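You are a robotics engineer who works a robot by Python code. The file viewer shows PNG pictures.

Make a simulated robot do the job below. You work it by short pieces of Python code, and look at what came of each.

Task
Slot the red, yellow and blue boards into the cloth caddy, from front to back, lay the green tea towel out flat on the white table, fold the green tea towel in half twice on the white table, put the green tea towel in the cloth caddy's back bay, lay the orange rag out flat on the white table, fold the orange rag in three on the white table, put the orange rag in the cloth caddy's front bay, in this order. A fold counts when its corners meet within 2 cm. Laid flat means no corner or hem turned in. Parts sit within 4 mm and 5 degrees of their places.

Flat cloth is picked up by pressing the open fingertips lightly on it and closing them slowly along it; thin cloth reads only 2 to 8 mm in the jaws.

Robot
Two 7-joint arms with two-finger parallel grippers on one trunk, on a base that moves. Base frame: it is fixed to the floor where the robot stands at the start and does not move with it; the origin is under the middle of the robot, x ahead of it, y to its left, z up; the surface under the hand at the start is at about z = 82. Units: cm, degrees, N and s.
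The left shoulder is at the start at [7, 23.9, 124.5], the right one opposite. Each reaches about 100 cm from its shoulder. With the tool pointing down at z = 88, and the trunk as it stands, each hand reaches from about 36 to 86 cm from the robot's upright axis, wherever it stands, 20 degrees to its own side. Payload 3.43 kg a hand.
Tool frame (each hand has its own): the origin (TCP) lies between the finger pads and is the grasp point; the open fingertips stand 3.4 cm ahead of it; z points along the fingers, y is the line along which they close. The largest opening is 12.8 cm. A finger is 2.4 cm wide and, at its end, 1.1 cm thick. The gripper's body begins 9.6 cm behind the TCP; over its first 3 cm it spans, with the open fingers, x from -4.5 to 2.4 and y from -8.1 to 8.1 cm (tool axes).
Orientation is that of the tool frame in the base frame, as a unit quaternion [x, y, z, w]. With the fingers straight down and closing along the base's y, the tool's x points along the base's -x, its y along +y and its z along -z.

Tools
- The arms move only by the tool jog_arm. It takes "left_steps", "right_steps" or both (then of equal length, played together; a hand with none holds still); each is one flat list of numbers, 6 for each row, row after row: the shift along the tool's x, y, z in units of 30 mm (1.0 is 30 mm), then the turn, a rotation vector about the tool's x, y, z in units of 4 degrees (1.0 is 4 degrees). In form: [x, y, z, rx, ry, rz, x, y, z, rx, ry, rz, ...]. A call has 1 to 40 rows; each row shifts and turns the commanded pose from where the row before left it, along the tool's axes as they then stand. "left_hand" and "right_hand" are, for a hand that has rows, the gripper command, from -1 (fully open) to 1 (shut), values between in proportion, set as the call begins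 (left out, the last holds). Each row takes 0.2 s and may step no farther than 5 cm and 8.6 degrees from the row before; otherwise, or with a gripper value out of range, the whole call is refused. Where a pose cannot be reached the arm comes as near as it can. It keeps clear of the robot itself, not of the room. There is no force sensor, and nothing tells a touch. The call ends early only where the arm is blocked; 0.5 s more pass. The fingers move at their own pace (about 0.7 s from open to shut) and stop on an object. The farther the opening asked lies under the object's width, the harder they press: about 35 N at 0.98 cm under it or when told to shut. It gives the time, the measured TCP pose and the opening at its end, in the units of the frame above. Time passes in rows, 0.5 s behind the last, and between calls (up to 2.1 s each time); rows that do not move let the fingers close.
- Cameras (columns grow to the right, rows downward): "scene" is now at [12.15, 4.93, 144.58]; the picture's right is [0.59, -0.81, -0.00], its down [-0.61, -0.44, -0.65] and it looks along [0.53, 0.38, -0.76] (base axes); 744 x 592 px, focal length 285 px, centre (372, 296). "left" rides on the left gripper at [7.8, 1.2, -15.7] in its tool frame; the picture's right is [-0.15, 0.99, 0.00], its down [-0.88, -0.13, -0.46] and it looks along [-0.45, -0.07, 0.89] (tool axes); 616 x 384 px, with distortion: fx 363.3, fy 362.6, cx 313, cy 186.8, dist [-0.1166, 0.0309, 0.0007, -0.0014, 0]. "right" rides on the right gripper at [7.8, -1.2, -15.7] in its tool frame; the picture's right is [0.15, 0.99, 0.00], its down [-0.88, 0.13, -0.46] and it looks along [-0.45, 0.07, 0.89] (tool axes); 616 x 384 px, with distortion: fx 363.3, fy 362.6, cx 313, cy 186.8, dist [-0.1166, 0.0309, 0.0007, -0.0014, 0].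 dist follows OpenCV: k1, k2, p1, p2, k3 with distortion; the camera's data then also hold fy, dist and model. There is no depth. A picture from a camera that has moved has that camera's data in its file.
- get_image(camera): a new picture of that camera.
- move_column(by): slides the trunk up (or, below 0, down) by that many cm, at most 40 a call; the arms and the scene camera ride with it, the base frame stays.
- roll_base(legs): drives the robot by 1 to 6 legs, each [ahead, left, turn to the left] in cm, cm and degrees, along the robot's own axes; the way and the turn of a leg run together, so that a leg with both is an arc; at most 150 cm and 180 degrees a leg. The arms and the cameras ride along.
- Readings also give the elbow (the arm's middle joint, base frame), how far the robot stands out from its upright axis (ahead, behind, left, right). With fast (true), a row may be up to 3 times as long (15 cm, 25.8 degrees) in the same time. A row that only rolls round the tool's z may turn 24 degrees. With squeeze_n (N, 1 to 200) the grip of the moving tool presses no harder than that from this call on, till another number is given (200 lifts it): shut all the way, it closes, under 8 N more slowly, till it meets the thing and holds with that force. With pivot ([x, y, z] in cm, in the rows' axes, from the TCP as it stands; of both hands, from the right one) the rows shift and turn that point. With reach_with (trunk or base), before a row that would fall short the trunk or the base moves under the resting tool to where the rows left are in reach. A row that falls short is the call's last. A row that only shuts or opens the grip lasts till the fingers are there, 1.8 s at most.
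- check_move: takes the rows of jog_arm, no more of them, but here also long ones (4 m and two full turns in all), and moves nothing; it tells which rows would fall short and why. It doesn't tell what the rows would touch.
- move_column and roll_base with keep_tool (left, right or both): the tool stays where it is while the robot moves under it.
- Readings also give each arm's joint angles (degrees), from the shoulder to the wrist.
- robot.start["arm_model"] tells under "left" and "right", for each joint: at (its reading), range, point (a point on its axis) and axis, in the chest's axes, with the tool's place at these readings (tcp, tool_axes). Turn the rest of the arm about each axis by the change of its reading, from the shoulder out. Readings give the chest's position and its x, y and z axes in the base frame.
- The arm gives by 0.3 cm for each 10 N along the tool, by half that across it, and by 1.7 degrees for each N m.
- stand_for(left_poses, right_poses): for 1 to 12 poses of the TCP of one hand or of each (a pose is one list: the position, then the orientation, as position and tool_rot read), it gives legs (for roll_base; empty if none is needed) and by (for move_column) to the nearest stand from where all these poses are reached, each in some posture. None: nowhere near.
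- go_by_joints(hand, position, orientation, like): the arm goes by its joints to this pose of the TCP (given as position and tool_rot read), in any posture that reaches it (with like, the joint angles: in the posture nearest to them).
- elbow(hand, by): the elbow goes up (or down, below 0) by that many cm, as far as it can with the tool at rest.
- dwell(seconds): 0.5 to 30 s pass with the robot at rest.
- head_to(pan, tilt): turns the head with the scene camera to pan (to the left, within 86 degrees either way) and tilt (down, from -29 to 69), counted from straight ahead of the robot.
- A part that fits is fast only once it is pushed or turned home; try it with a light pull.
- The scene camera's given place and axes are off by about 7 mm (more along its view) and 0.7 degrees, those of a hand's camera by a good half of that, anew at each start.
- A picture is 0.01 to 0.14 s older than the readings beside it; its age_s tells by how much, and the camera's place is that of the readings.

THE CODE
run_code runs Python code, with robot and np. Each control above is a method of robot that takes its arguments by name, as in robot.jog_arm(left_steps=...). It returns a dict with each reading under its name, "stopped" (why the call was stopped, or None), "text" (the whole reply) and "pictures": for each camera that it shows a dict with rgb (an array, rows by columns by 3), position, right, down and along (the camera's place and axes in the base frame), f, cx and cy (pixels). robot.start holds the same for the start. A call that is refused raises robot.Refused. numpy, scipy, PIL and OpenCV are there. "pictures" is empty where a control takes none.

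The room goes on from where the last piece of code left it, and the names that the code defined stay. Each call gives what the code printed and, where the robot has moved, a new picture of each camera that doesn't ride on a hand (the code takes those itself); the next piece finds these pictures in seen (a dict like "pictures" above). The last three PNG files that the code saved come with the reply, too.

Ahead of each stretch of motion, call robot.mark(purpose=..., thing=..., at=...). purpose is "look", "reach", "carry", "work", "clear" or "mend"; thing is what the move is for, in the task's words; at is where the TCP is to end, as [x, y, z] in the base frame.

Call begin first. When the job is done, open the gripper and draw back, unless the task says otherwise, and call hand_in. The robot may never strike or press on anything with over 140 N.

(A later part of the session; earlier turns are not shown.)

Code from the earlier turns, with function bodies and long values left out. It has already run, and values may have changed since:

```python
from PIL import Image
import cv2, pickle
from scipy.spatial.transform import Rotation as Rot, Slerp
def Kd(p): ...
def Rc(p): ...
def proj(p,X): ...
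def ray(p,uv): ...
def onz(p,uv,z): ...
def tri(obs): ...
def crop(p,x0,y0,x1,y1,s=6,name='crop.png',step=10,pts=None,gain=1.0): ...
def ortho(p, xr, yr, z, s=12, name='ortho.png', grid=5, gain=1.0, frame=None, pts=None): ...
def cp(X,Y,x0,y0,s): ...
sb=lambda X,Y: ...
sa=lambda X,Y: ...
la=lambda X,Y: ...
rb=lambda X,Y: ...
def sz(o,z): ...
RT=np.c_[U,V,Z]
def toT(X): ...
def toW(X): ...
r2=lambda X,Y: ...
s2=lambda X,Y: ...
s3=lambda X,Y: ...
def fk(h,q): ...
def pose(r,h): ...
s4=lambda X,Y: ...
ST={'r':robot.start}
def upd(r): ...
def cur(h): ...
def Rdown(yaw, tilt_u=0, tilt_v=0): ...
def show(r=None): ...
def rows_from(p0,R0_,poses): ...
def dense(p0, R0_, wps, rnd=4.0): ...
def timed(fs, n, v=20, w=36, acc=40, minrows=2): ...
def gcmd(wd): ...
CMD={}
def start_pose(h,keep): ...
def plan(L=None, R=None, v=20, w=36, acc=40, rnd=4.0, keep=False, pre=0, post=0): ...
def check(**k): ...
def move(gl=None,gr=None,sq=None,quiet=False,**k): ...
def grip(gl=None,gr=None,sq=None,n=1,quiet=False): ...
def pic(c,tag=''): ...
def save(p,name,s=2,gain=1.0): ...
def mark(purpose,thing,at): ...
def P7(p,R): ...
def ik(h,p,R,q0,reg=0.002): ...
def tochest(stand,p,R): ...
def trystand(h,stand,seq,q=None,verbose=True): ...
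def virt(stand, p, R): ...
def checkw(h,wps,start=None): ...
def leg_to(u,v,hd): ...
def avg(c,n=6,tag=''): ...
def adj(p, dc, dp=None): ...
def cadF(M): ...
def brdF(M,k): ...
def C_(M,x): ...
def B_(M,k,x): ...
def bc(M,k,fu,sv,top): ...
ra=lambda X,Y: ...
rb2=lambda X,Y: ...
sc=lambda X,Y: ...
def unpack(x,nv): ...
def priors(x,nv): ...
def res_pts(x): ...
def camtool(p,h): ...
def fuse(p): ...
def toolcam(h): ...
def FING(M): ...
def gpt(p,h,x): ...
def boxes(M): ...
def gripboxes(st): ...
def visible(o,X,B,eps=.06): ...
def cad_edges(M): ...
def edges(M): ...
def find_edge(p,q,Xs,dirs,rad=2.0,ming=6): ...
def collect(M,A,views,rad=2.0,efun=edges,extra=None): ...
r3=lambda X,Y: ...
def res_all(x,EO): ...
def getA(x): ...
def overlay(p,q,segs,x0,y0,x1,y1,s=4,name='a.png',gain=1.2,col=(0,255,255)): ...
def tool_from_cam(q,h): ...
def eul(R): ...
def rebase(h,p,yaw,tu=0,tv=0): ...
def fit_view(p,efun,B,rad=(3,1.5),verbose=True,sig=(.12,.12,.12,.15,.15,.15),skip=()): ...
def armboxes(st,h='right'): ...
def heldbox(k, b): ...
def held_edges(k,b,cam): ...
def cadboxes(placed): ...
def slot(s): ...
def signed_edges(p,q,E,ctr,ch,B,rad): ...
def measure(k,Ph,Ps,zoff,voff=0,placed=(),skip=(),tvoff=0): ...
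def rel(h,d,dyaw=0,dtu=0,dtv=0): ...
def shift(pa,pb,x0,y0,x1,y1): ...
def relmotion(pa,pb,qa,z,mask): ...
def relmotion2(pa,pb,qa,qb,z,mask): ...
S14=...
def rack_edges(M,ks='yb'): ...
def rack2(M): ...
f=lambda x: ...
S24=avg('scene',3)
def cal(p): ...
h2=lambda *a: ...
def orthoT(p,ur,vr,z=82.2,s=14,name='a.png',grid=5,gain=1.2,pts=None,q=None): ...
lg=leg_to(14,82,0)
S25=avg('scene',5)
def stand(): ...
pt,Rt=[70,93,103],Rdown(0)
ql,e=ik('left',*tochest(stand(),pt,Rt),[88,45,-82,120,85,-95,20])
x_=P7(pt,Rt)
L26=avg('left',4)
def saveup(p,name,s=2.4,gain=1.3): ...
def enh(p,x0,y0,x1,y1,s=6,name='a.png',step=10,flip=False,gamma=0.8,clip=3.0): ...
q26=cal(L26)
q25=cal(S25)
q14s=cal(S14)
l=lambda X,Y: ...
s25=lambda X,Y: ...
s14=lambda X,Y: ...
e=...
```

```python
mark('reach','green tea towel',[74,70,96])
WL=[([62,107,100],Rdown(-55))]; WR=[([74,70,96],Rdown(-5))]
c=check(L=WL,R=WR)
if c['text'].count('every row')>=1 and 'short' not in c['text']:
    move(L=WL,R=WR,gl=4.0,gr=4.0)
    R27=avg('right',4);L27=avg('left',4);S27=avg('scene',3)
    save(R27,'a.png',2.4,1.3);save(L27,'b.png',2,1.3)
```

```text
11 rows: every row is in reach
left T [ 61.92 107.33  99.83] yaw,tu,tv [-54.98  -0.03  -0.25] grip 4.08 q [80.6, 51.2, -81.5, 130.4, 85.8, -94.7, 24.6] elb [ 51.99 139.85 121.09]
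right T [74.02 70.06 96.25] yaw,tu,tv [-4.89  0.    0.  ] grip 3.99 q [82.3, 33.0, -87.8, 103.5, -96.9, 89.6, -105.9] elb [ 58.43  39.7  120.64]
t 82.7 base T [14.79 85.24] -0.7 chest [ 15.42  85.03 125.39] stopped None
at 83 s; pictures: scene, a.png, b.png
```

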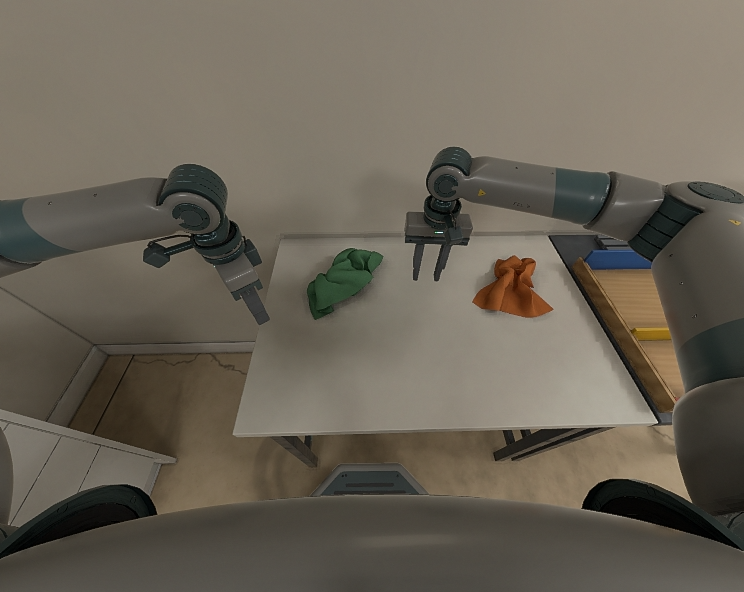

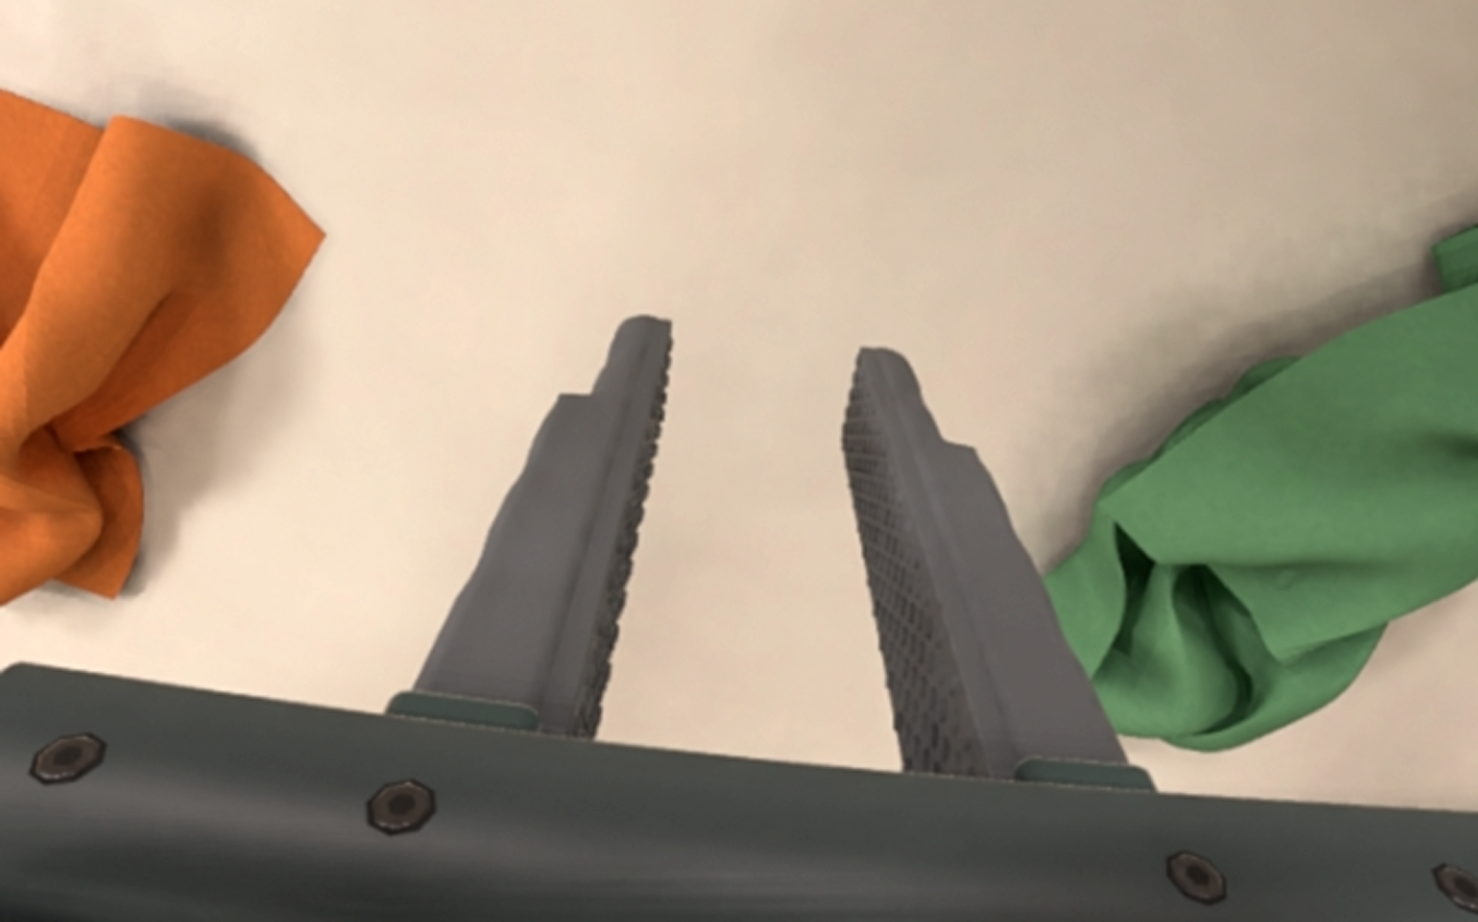

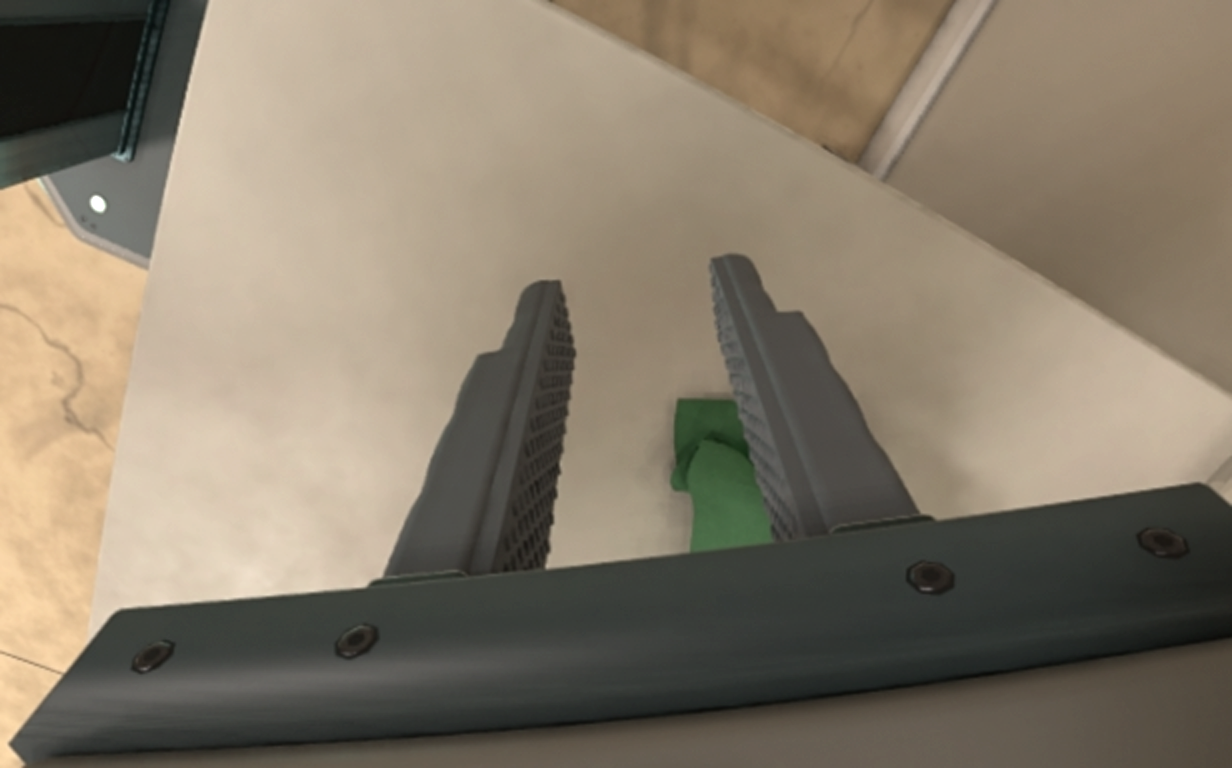

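```python
enh(R27,430,130,616,320,s=7,name='a.png')
enh(L27,325,190,395,280,s=10,name='b.png')
q27=cal(R27)
print(toT(tri([l(570,506),(q27,(1100/2.4-.5,503/2.4-.5))])[0]))
```

```text
[81.21 82.52 84.76]
at 83 s; pictures: a.png, b.png
```

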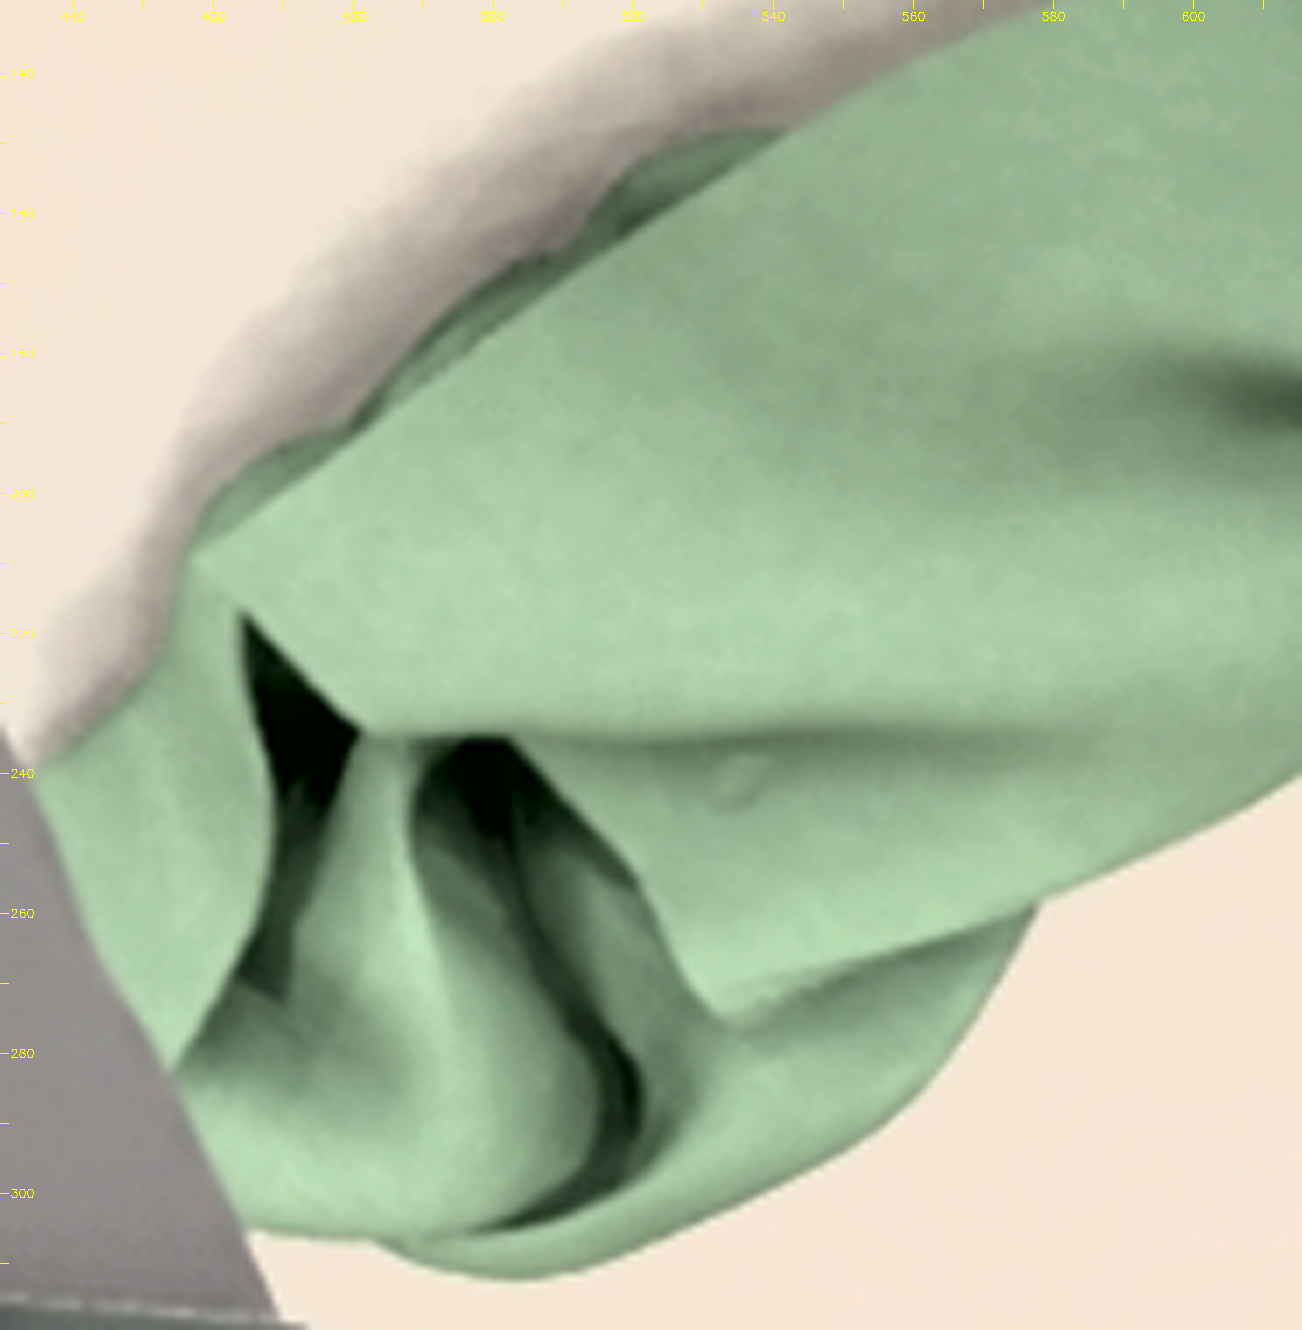

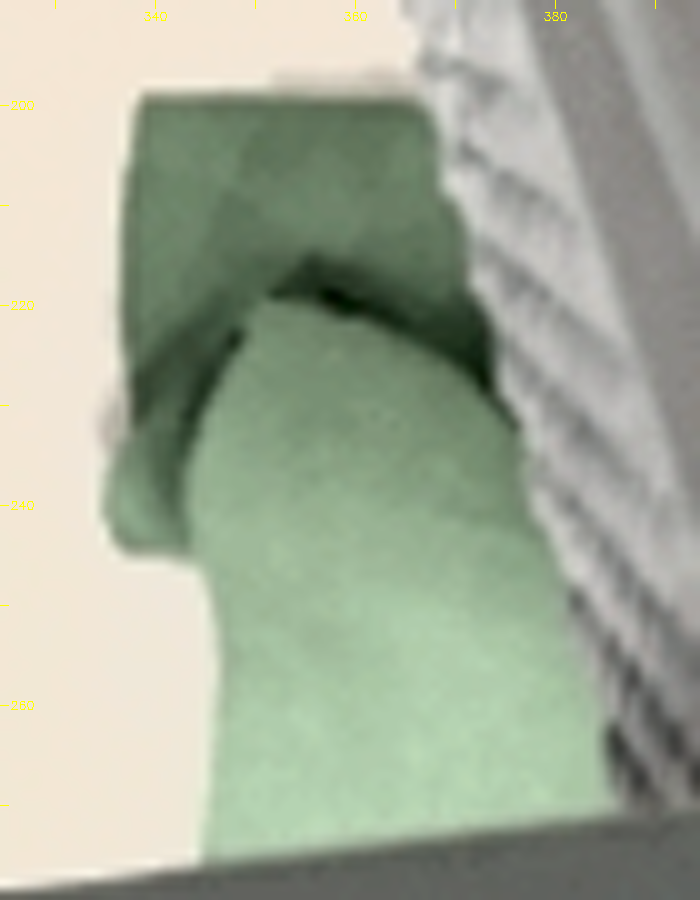

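```python
def curve3d(qa,pts_a,qb,poly_b,zr=(81.8,92)):
    out=[]; poly=np.array(poly_b,float); zs=np.linspace(*zr,400)
    dn=np.concatenate([np.linspace(a,b,40) for a,b in zip(poly[:-1],poly[1:])])
    for uv in pts_a:
        X=np.array([onz(qa,uv,z)[0] for z in zs[[0,-1]]]); Xs=np.linspace(X[0],X[1],400); pb=proj(qb,Xs)
        d=np.linalg.norm(pb[:,None]-dn[None],axis=2).min(1); i=d.argmin(); out.append(np.r_[toT(Xs[i]),d[i]])
    return np.array(out)
l6=lambda *a:[cp(X,Y,215,60,6) for X,Y in a]; r7=lambda *a:[cp(X,Y,430,130,7) for X,Y in a]; s10=lambda *a:[cp(X,Y,20,210,10) for X,Y in a]
print('hem1',curve3d(q26,l6((138,903),(170,845),(205,780),(260,700),(330,600)),q14s,s10((858,402),(760,432),(650,485),(540,525),(430,565))))
print('hem1 R',curve3d(q27,r7((190,555),(270,500),(350,437),(500,335)),q14s,s10((858,402),(760,432),(650,485),(540,525),(430,565))))
print('hem2',curve3d(q26,l6((170,935),(215,975),(270,1000),(390,990),(520,1060)),q27,r7((190,555),(245,615),(360,735),(505,738),(630,870),(690,990))))
print('flap ridge',curve3d(q26,l6((200,990),(245,1050),(270,1130),(250,1250)),q27,r7((245,615),(250,700),(275,830),(240,965),(180,1065))))
print('lower edge',curve3d(q27,r7((165,650),(185,560),(210,510),(300,440)),q14s,s10((1030,340),(920,395),(860,440),(800,475),(700,520))))
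```

```text
hem1 [[81.34 82.5  84.51  0.34]
 [80.17 83.41 84.64  0.07]
 [78.89 84.38 84.82  0.09]
 [77.59 85.63 84.64  0.08]
 [75.92 87.21 84.66  0.05]]
hem1 R [[81.37 82.58 84.41  0.21]
 [80.48 83.32 84.54  0.01]
 [79.39 83.89 84.89  0.09]
 [78.14 85.6  84.48  0.1 ]]
hem2 [[81.76 83.11 85.1   0.12]
 [82.33 83.91 85.74  0.03]
 [82.84 84.84 85.99  0.06]
 [84.73 86.44 83.15  0.04]
 [84.97 89.01 85.71  0.05]]
flap ridge [[82.89 83.43 85.28  0.14]
 [84.22 83.99 85.4   0.09]
 [85.87 84.13 85.69  0.02]
 [87.95 83.39 86.55  2.97]]
lower edge [[84.09 83.68 82.26  0.04]
 [82.35 83.32 82.82  0.06]
 [81.57 83.44 82.87  0.09]
 [80.71 84.6  82.44  0.06]]
at 83 s; pictures: none, as the robot has not moved
```

```python
def Rg(az,tilt=0,side=1,roll=0):
    # fingers close along azimuth az (table frame); tilt leans the pointing direction toward az
    R=Rot.from_euler('z',az,degrees=True).as_matrix()@Rot.from_euler('y',-tilt,degrees=True).as_matrix()@Rot.from_euler('x',roll,degrees=True).as_matrix()@Rot.from_euler('z',-90*side,degrees=True).as_matrix()@np.diag([-1.,1,-1])
    return RT@R
TIP=3.35
def tip(T,R,back=0): return (np.array(T,float)-toT(R[:,2])*(TIP+back),R)
def tippos(h):
    p,R=cur(h); return toT(p+R[:,2]*TIP)
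def dirv(az): return np.array([np.cos(np.radians(az)),np.sin(np.radians(az)),0])
RA=Rg(50,55); TA=np.array([79.87,83.7,84.68])+1.5*dirv(50)+[0,0,.15]
print(toT(RA[:,2]),toT(RA[:,1]),toT(RA[:,0]))
mark('reach','green tea towel',tip(TA,RA)[0])
WR=[tip(TA,RA,4.0)]
c=check(R=WR)
if 'every row' in c['text']:
    move(R=WR,gr=3.6,v=15)
    R28=avg('right',4); q28=cal(R28)
    Hs=np.array([[81.3,82.5,84.55],[80.17,83.41,84.64],[78.89,84.38,84.8],[77.59,85.63,84.64]])
    crop(R28,0,0,616,384,s=2.4,name='a.png',gain=1.3,step=50,pts=proj(q28,toW(Hs)))
```

```text
[ 0.53  0.63 -0.57] [0.37 0.44 0.82] [-0.77  0.64 -0.  ]
12 rows: every row is in reach
left T [ 61.78 107.12  99.89] yaw,tu,tv [-54.98  -0.03  -0.25] grip 4.08 q [81.7, 51.2, -82.4, 130.4, 86.3, -94.1, 24.7] elb [ 52.17 139.74 121.59]
right T [76.93 80.19 88.9 ] yaw,tu,tv [-55.74  38.8  -42.46] grip 3.58 q [48.2, 39.4, -71.0, 112.9, -142.8, 41.0, -64.9] elb [ 47.87  35.55 102.58]
t 85.6 base T [14.79 85.24] -0.7 chest [ 15.44  85.08 125.19] stopped None
at 86 s; pictures: scene, a.png
```

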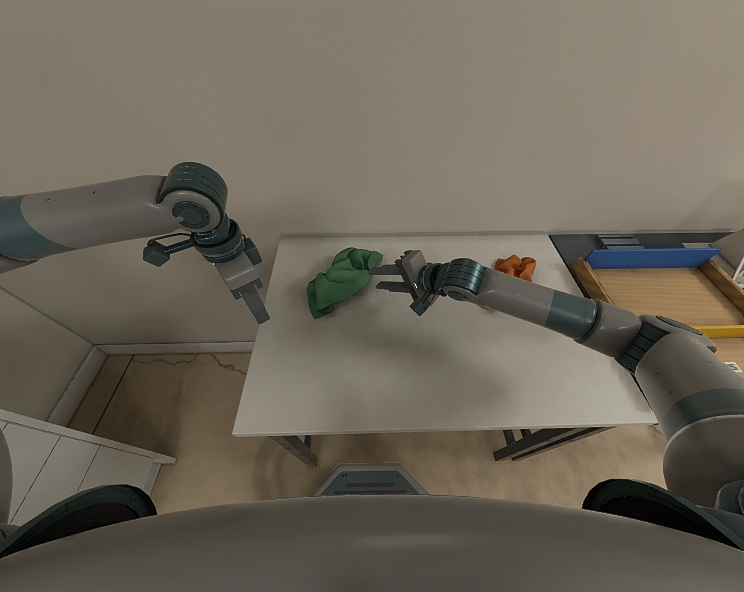

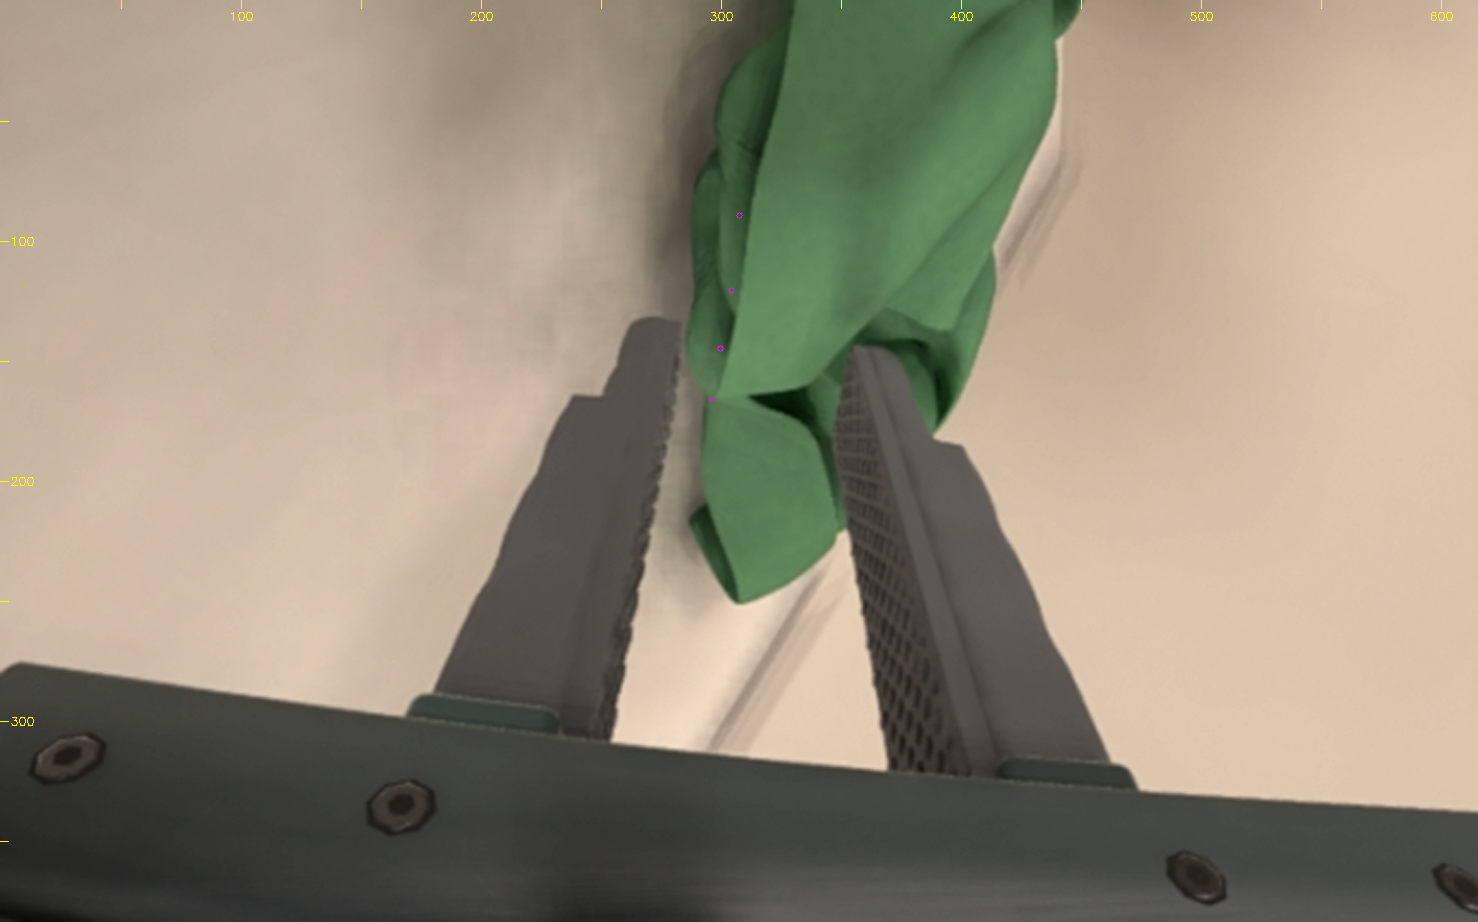

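```python
r24=lambda *a:[(X/2.4-.5,Y/2.4-.5) for X,Y in a]
Hm=curve3d(q26,l6((138,903),(170,845),(205,780),(260,700)),q28,r24((718,396),(732,350),(743,290),(752,215),(770,120)));print(Hm)
print('2nd',curve3d(q28,r24((735,308),(721,270),(718,200)),q27,r7((350,430),(420,340),(520,262),(560,255),(620,175),(740,130))))
print('3rd',curve3d(q28,r24((705,385),(687,345),(692,280)),q27,r7((165,650),(185,560),(210,510),(300,440),(350,430),(420,340),(520,262))))
pc,Rc0=cur('right'); print('tool',(toW(Hm[:,:3])-pc)@Rc0-[0,0,TIP])
```

```text
[[81.2  82.58 84.77  0.54]
 [79.97 83.52 85.02  0.06]
 [78.74 84.46 85.12  0.3 ]
 [77.41 85.73 85.05  0.4 ]]
2nd [[78.58 83.78 85.4   0.01]
 [78.38 84.52 84.56  0.09]
 [77.58 85.87 83.85  0.09]]
3rd [[81.01 82.67 84.33  0.05]
 [81.26 83.65 82.92  0.1 ]
 [80.67 85.28 82.18  0.1 ]]
tool [[-1.73 -0.75  2.77]
 [-0.19 -0.58  2.57]
 [ 1.36 -0.54  2.45]
 [ 3.19 -0.55  2.59]]
at 86 s; pictures: none, as the robot has not moved
```

```python
def reltool(h,d,keep=True):
    p,R=CMD[h] if keep else cur(h); return (toT(p+R@np.array(d,float)),R)
move(R=[reltool('right',[-.35,.18,1.0]),reltool('right',[-.35,.18,3.95])],keep=True,gr=2.6,v=6,acc=12,rnd=.8,quiet=True)
R29=avg('right',2)
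grip(gr=0,sq=200)
R30=avg('right',2)
mark('work','green tea towel',[76,76,97])
p0=toT(CMD['right'][0])
move(R=[(p0+[-1.5,-3,7],RA)],keep=True,v=12,acc=25)
R31=avg('right',3);L31=avg('left',3)
Image.fromarray(np.hstack([crop(p,200,40,440,300,s=2.6,name='a.png',gain=1.3,step=50) for p in (R29,R30)])).save('a.png')
save(R31,'b.png',2,1.3)
```

```text
left T [ 61.78 107.14  99.89] yaw,tu,tv [-54.98  -0.03  -0.25] grip 4.08 q [81.7, 51.2, -82.4, 130.4, 86.3, -94.2, 24.7] elb [ 51.95 139.62 121.28]
right T [79.41 82.5  86.89] yaw,tu,tv [-55.78  38.67 -42.4 ] grip 0.24 q [48.7, 34.8, -71.9, 106.0, -142.5, 39.1, -66.9] elb [ 49.53  38.35 101.42]
t 88.1 base T [14.79 85.24] -0.7 chest [ 15.45  85.09 125.19] stopped None
left T [ 61.78 107.12  99.89] yaw,tu,tv [-54.98  -0.03  -0.25] grip 4.08 q [81.8, 51.2, -82.4, 130.4, 86.4, -94.2, 24.7] elb [ 52.13 139.82 121.49]
right T [78.05 79.43 93.98] yaw,tu,tv [-55.78  38.67 -42.4 ] grip 0.24 q [53.8, 40.9, -70.3, 115.3, -136.9, 44.3, -64.9] elb [ 49.31  34.62 105.67]
t 89.9 base T [14.79 85.24] -0.7 chest [ 15.34  85.07 125.11] stopped None
at 90 s; pictures: scene, a.png, b.png
```

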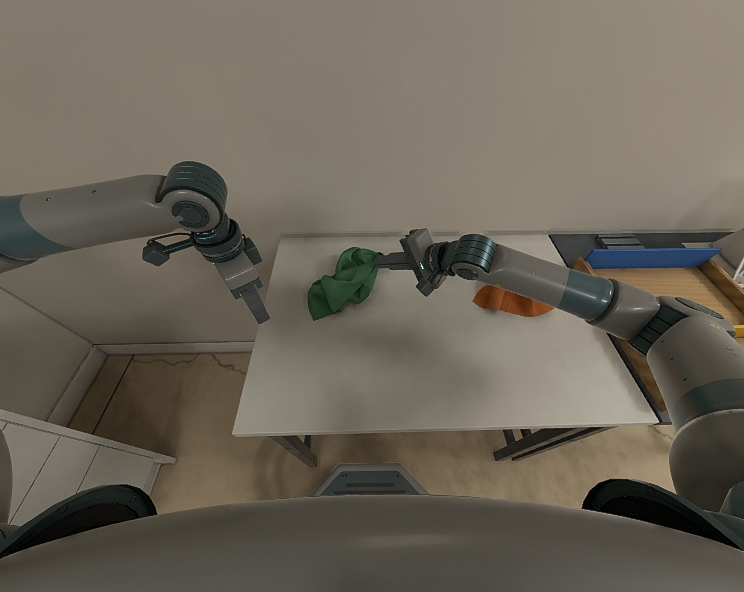

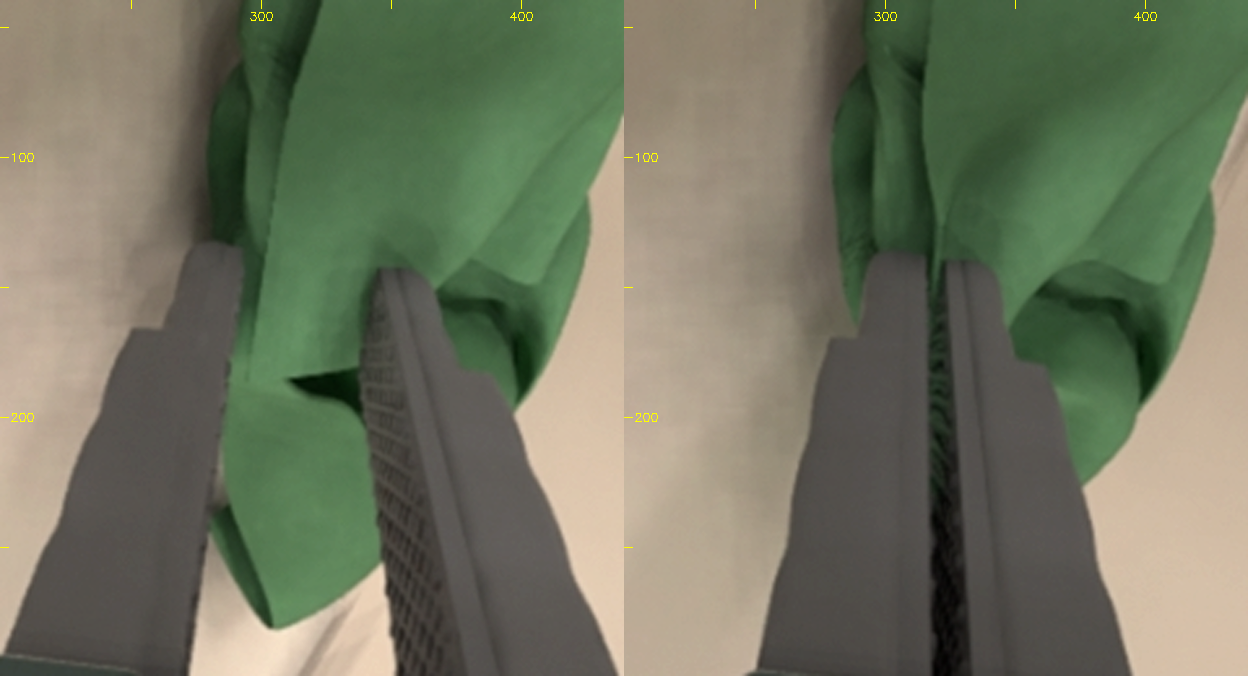

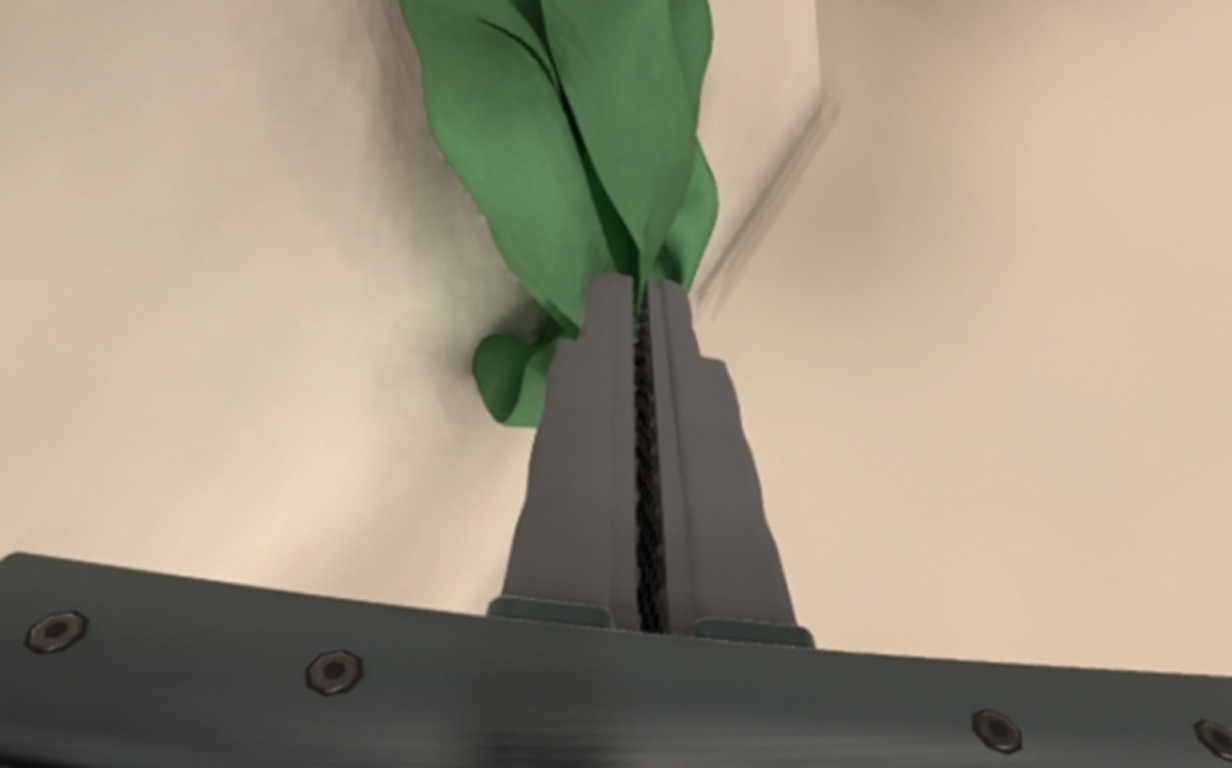

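```python
RA2=Rg(25,45)
WR=[tip([76,74,97],RA2)]; WL=[tip([67.5,101,91],Rg(25,0))]
mark('work','green tea towel',WR[0][0])
c=check(L=WL,R=WR)
if 'short' not in c['text']:
    move(L=WL,R=WR,v=12,acc=25)
    R32=avg('right',3);L32=avg('left',3);S32=avg('scene',4)
    save(L32,'a.png',2.2,1.3);enh(S32,290,215,440,340,s=8,name='b.png');save(R32,'c.png',1.6,1.3)
```

```text
7 rows: every row is in reach
left T [ 67.69 101.08  94.27] yaw,tu,tv [-65.14  -0.04   0.32] grip 4.08 q [77.7, 40.0, -85.4, 117.3, 80.3, -91.2, 12.7] elb [ 57.22 133.35 118.12]
right T [73.52 73.01 99.36] yaw,tu,tv [-71.89  17.61 -42.52] grip 0.23 q [54.9, 41.1, -63.6, 132.3, -145.5, 80.8, -37.0] elb [ 49.89  34.58 106.62]
t 92.0 base T [14.79 85.24] -0.7 chest [ 15.36  85.04 125.11] stopped None
at 93 s; pictures: scene, a.png, b.png, c.png
```

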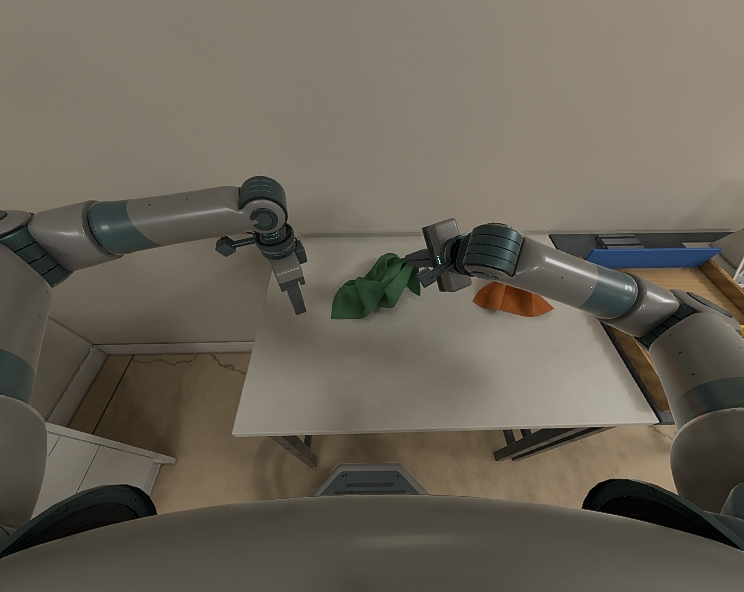

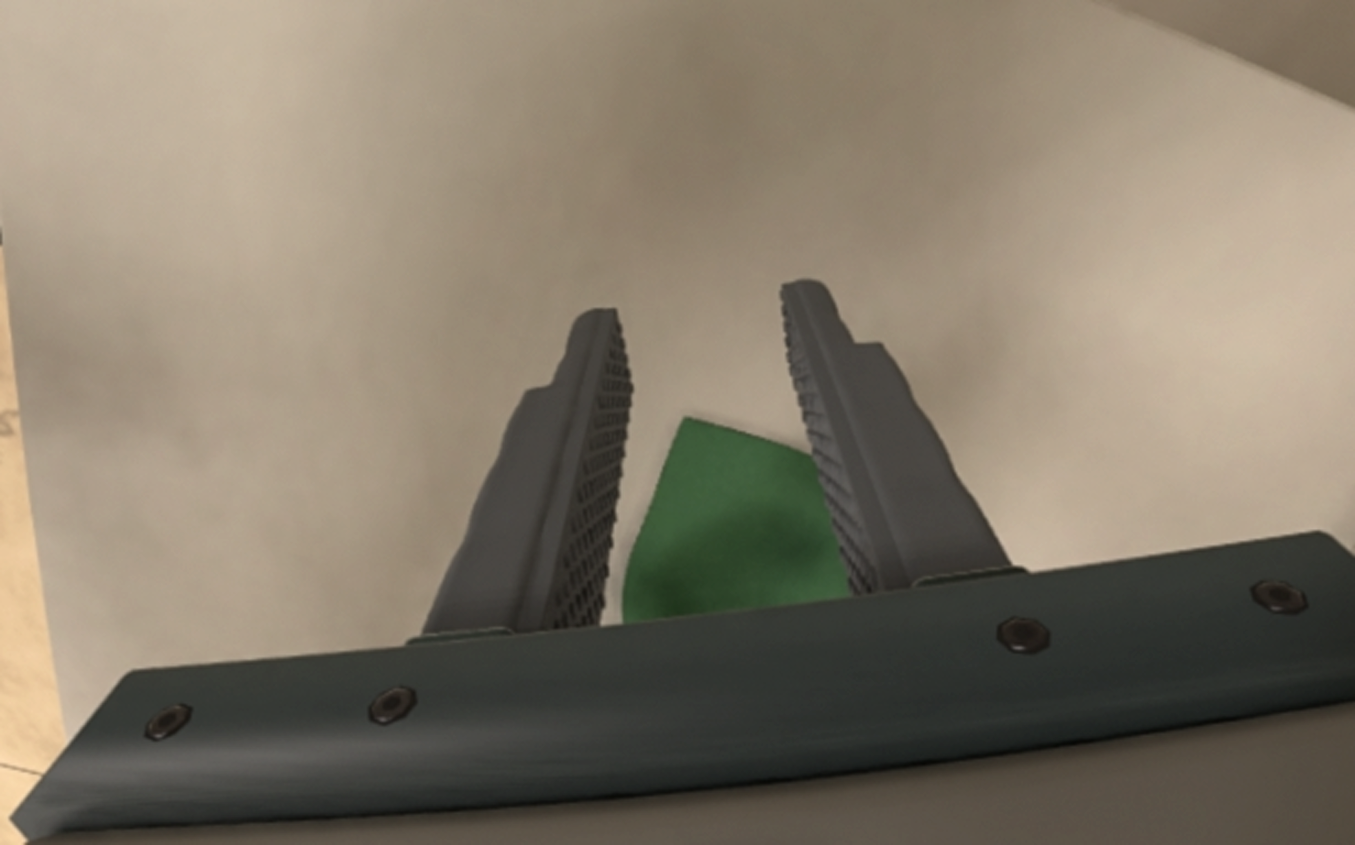

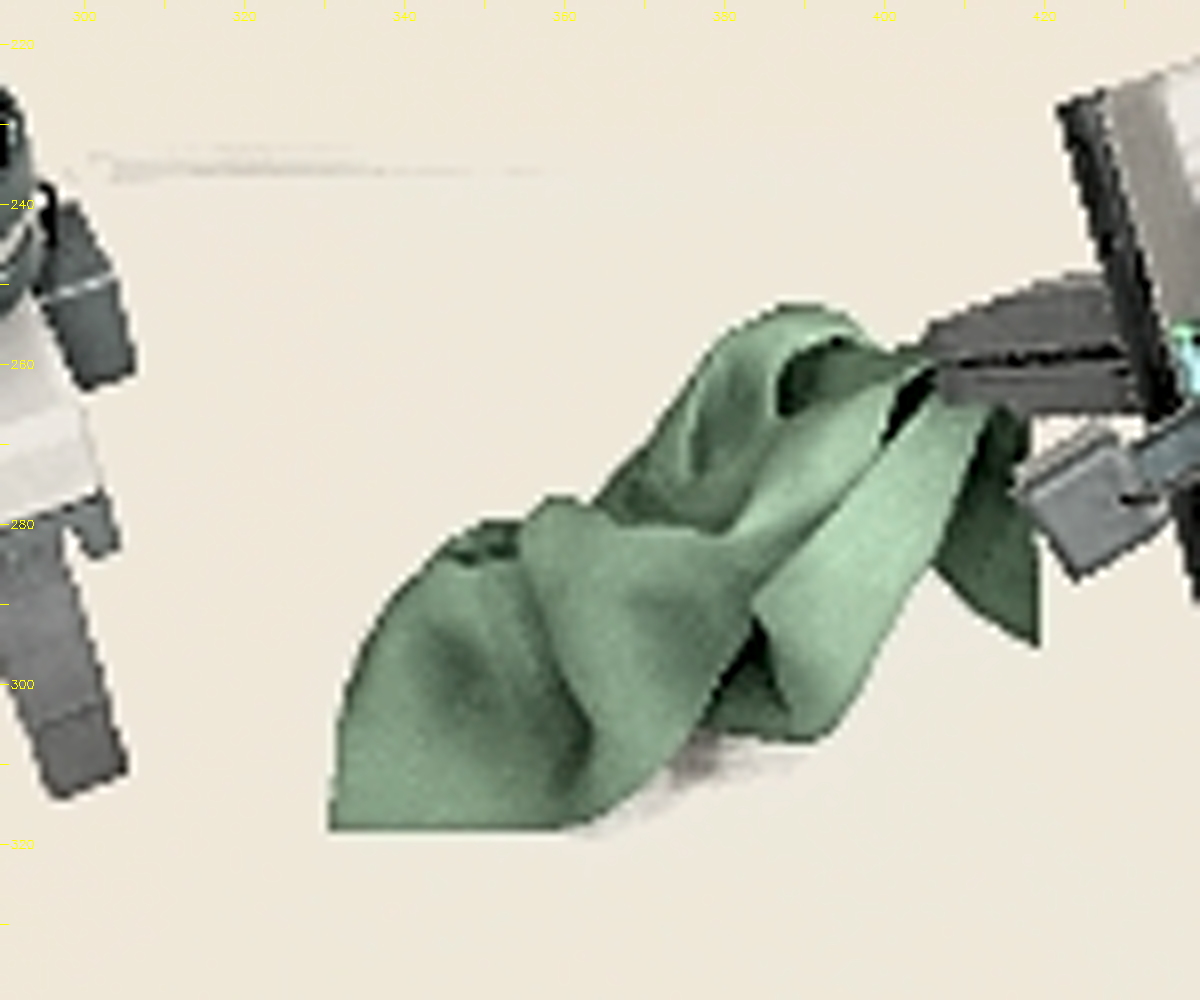

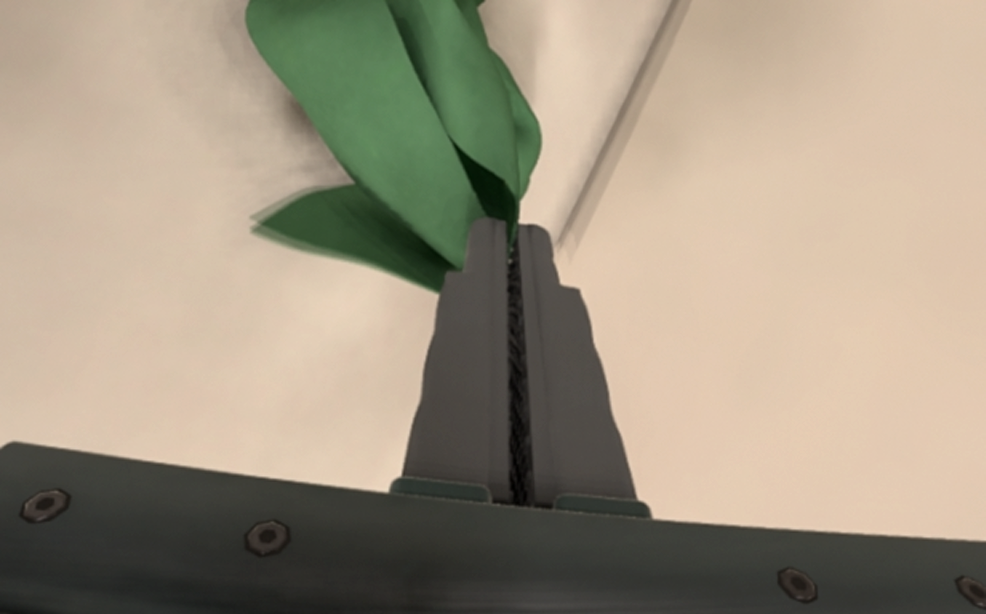

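```python
qL=cal(L32);qS=cal(S32)
Bc,e=tri([(qL,(686/2.2-.5,417/2.2-.5)),(qS,cp(328,831,290,215,8))]); Bc=toT(Bc); print(Bc,e)
print(toT(onz(qL,[(686/2.2-.5,417/2.2-.5),(640/2.2-.5,525/2.2-.5),(800/2.2-.5,451/2.2-.5)],82.05)))
ZT=81.9
Bc=toT(onz(qL,(686/2.2-.5,417/2.2-.5),82.05))[0]
RB=Rg(0,0); TB=np.array([Bc[0]+1.0,Bc[1]-1.45,ZT-0.2])
mark('reach','green tea towel',tip(TB,RB)[0])
WL=[tip(TB+[0,0,3.5],RB),tip(TB,RB)]
c=check(L=WL,rnd=2)
if 'short' not in c['text']:
    move(L=WL,rnd=2,v=9,acc=14); print('tip',tippos('left'),'asked',TB)
    L33=avg('left',2)
    grip(gl=0,sq=20)
    L34=avg('left',2)
    Image.fromarray(np.hstack([crop(p,190,40,440,300,s=2.8,name='a.png',gain=1.5,step=50) for p in (L33,L34)])).save('a.png')
```

```text
[69.14 94.14 81.74] [0.03, 0.03]
[[69.08 94.32 82.05]
 [68.66 88.8  82.05]
 [73.92 94.13 82.05]]
7 rows: every row is in reach
left T [70.07 92.95 85.48] yaw,tu,tv [-89.88  -0.04  -0.48] grip 4.05 q [72.8, 27.7, -91.8, 105.4, 72.0, -84.6, -10.1] elb [ 60.24 125.16 113.42]
right T [73.57 72.93 99.49] yaw,tu,tv [-71.89  17.61 -42.52] grip 0.23 q [54.9, 41.1, -63.6, 132.3, -145.5, 80.8, -37.0] elb [ 49.85  34.57 106.6 ]
t 95.7 base T [14.79 85.24] -0.7 chest [ 15.32  84.99 125.07] stopped None
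tip [70.1  92.95 82.13] asked [70.08 92.87 81.7 ]
left T [70.12 92.73 85.51] yaw,tu,tv [-89.88  -0.29  -0.54] grip 0.01 q [72.8, 27.8, -91.6, 105.4, 72.0, -84.4, -10.1] elb [ 60.57 125.23 113.3 ]
right T [73.67 73.02 99.27] yaw,tu,tv [-71.89  17.61 -42.52] grip 0.23 q [55.0, 41.1, -63.5, 132.3, -145.5, 80.8, -37.0] elb [ 49.85  34.57 106.6 ]
t 97.7 base T [14.79 85.24] -0.7 chest [ 15.43  85.1  125.11] stopped None
at 98 s; pictures: scene, a.png
```

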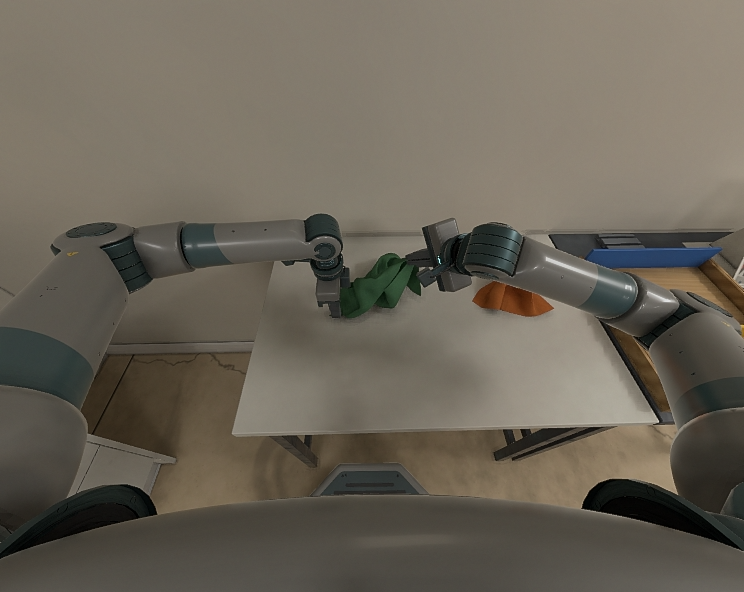

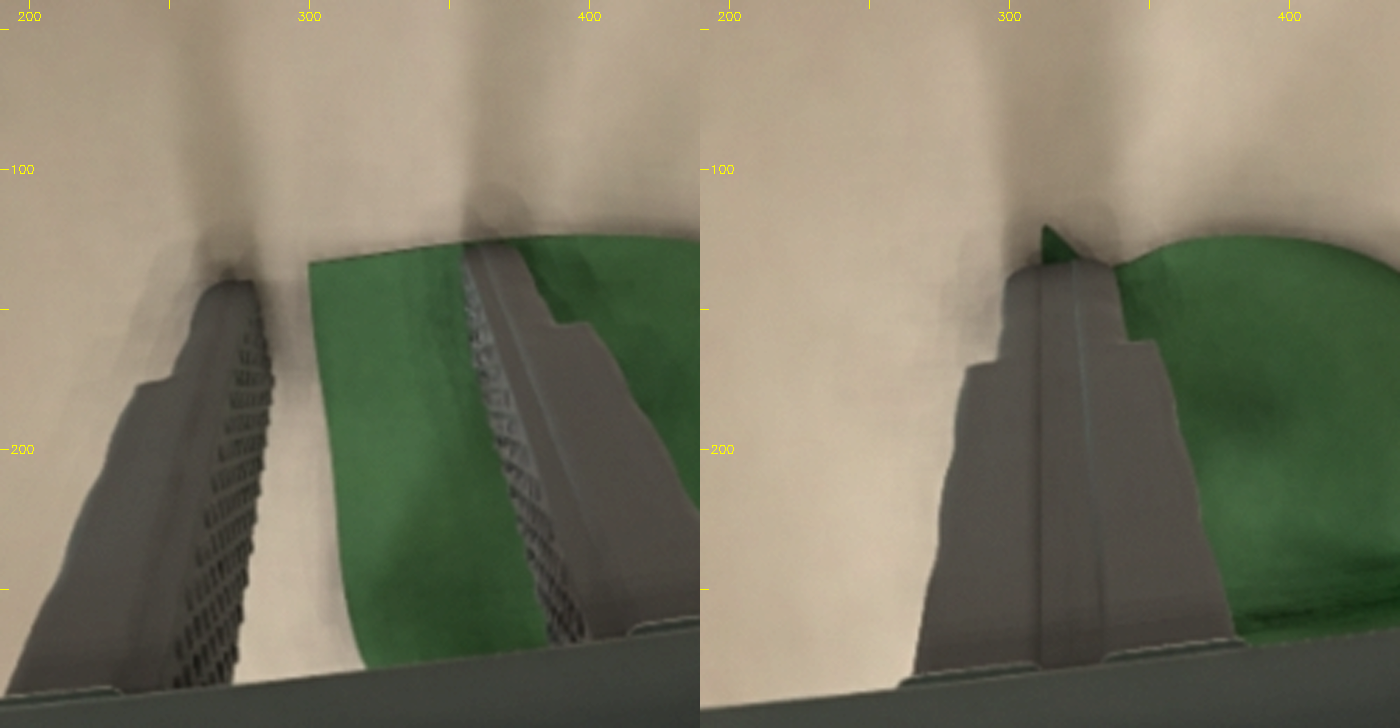

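```python
move(L=[rel('left',[0,0,3.4])],keep=True,v=8,acc=16)
L35=avg('left',2);S35=avg('scene',3)
crop(L35,150,40,500,320,s=3.5,name='a.png',gain=1.5,step=50);enh(S35,290,235,440,340,s=8,name='b.png');
```

```text
left T [70.03 92.94 88.47] yaw,tu,tv [-89.72  -0.1   -0.24] grip 0.01 q [75.0, 28.1, -90.1, 107.0, 74.7, -86.7, -9.5] elb [ 60.47 125.29 114.99]
right T [73.69 73.03 99.28] yaw,tu,tv [-71.89  17.61 -42.52] grip 0.23 q [55.0, 41.1, -63.5, 132.3, -145.5, 80.8, -37.0] elb [ 49.85  34.57 106.6 ]
t 99.3 base T [14.79 85.24] -0.7 chest [ 15.48  85.12 125.11] stopped None
at 99 s; pictures: scene, a.png, b.png
```

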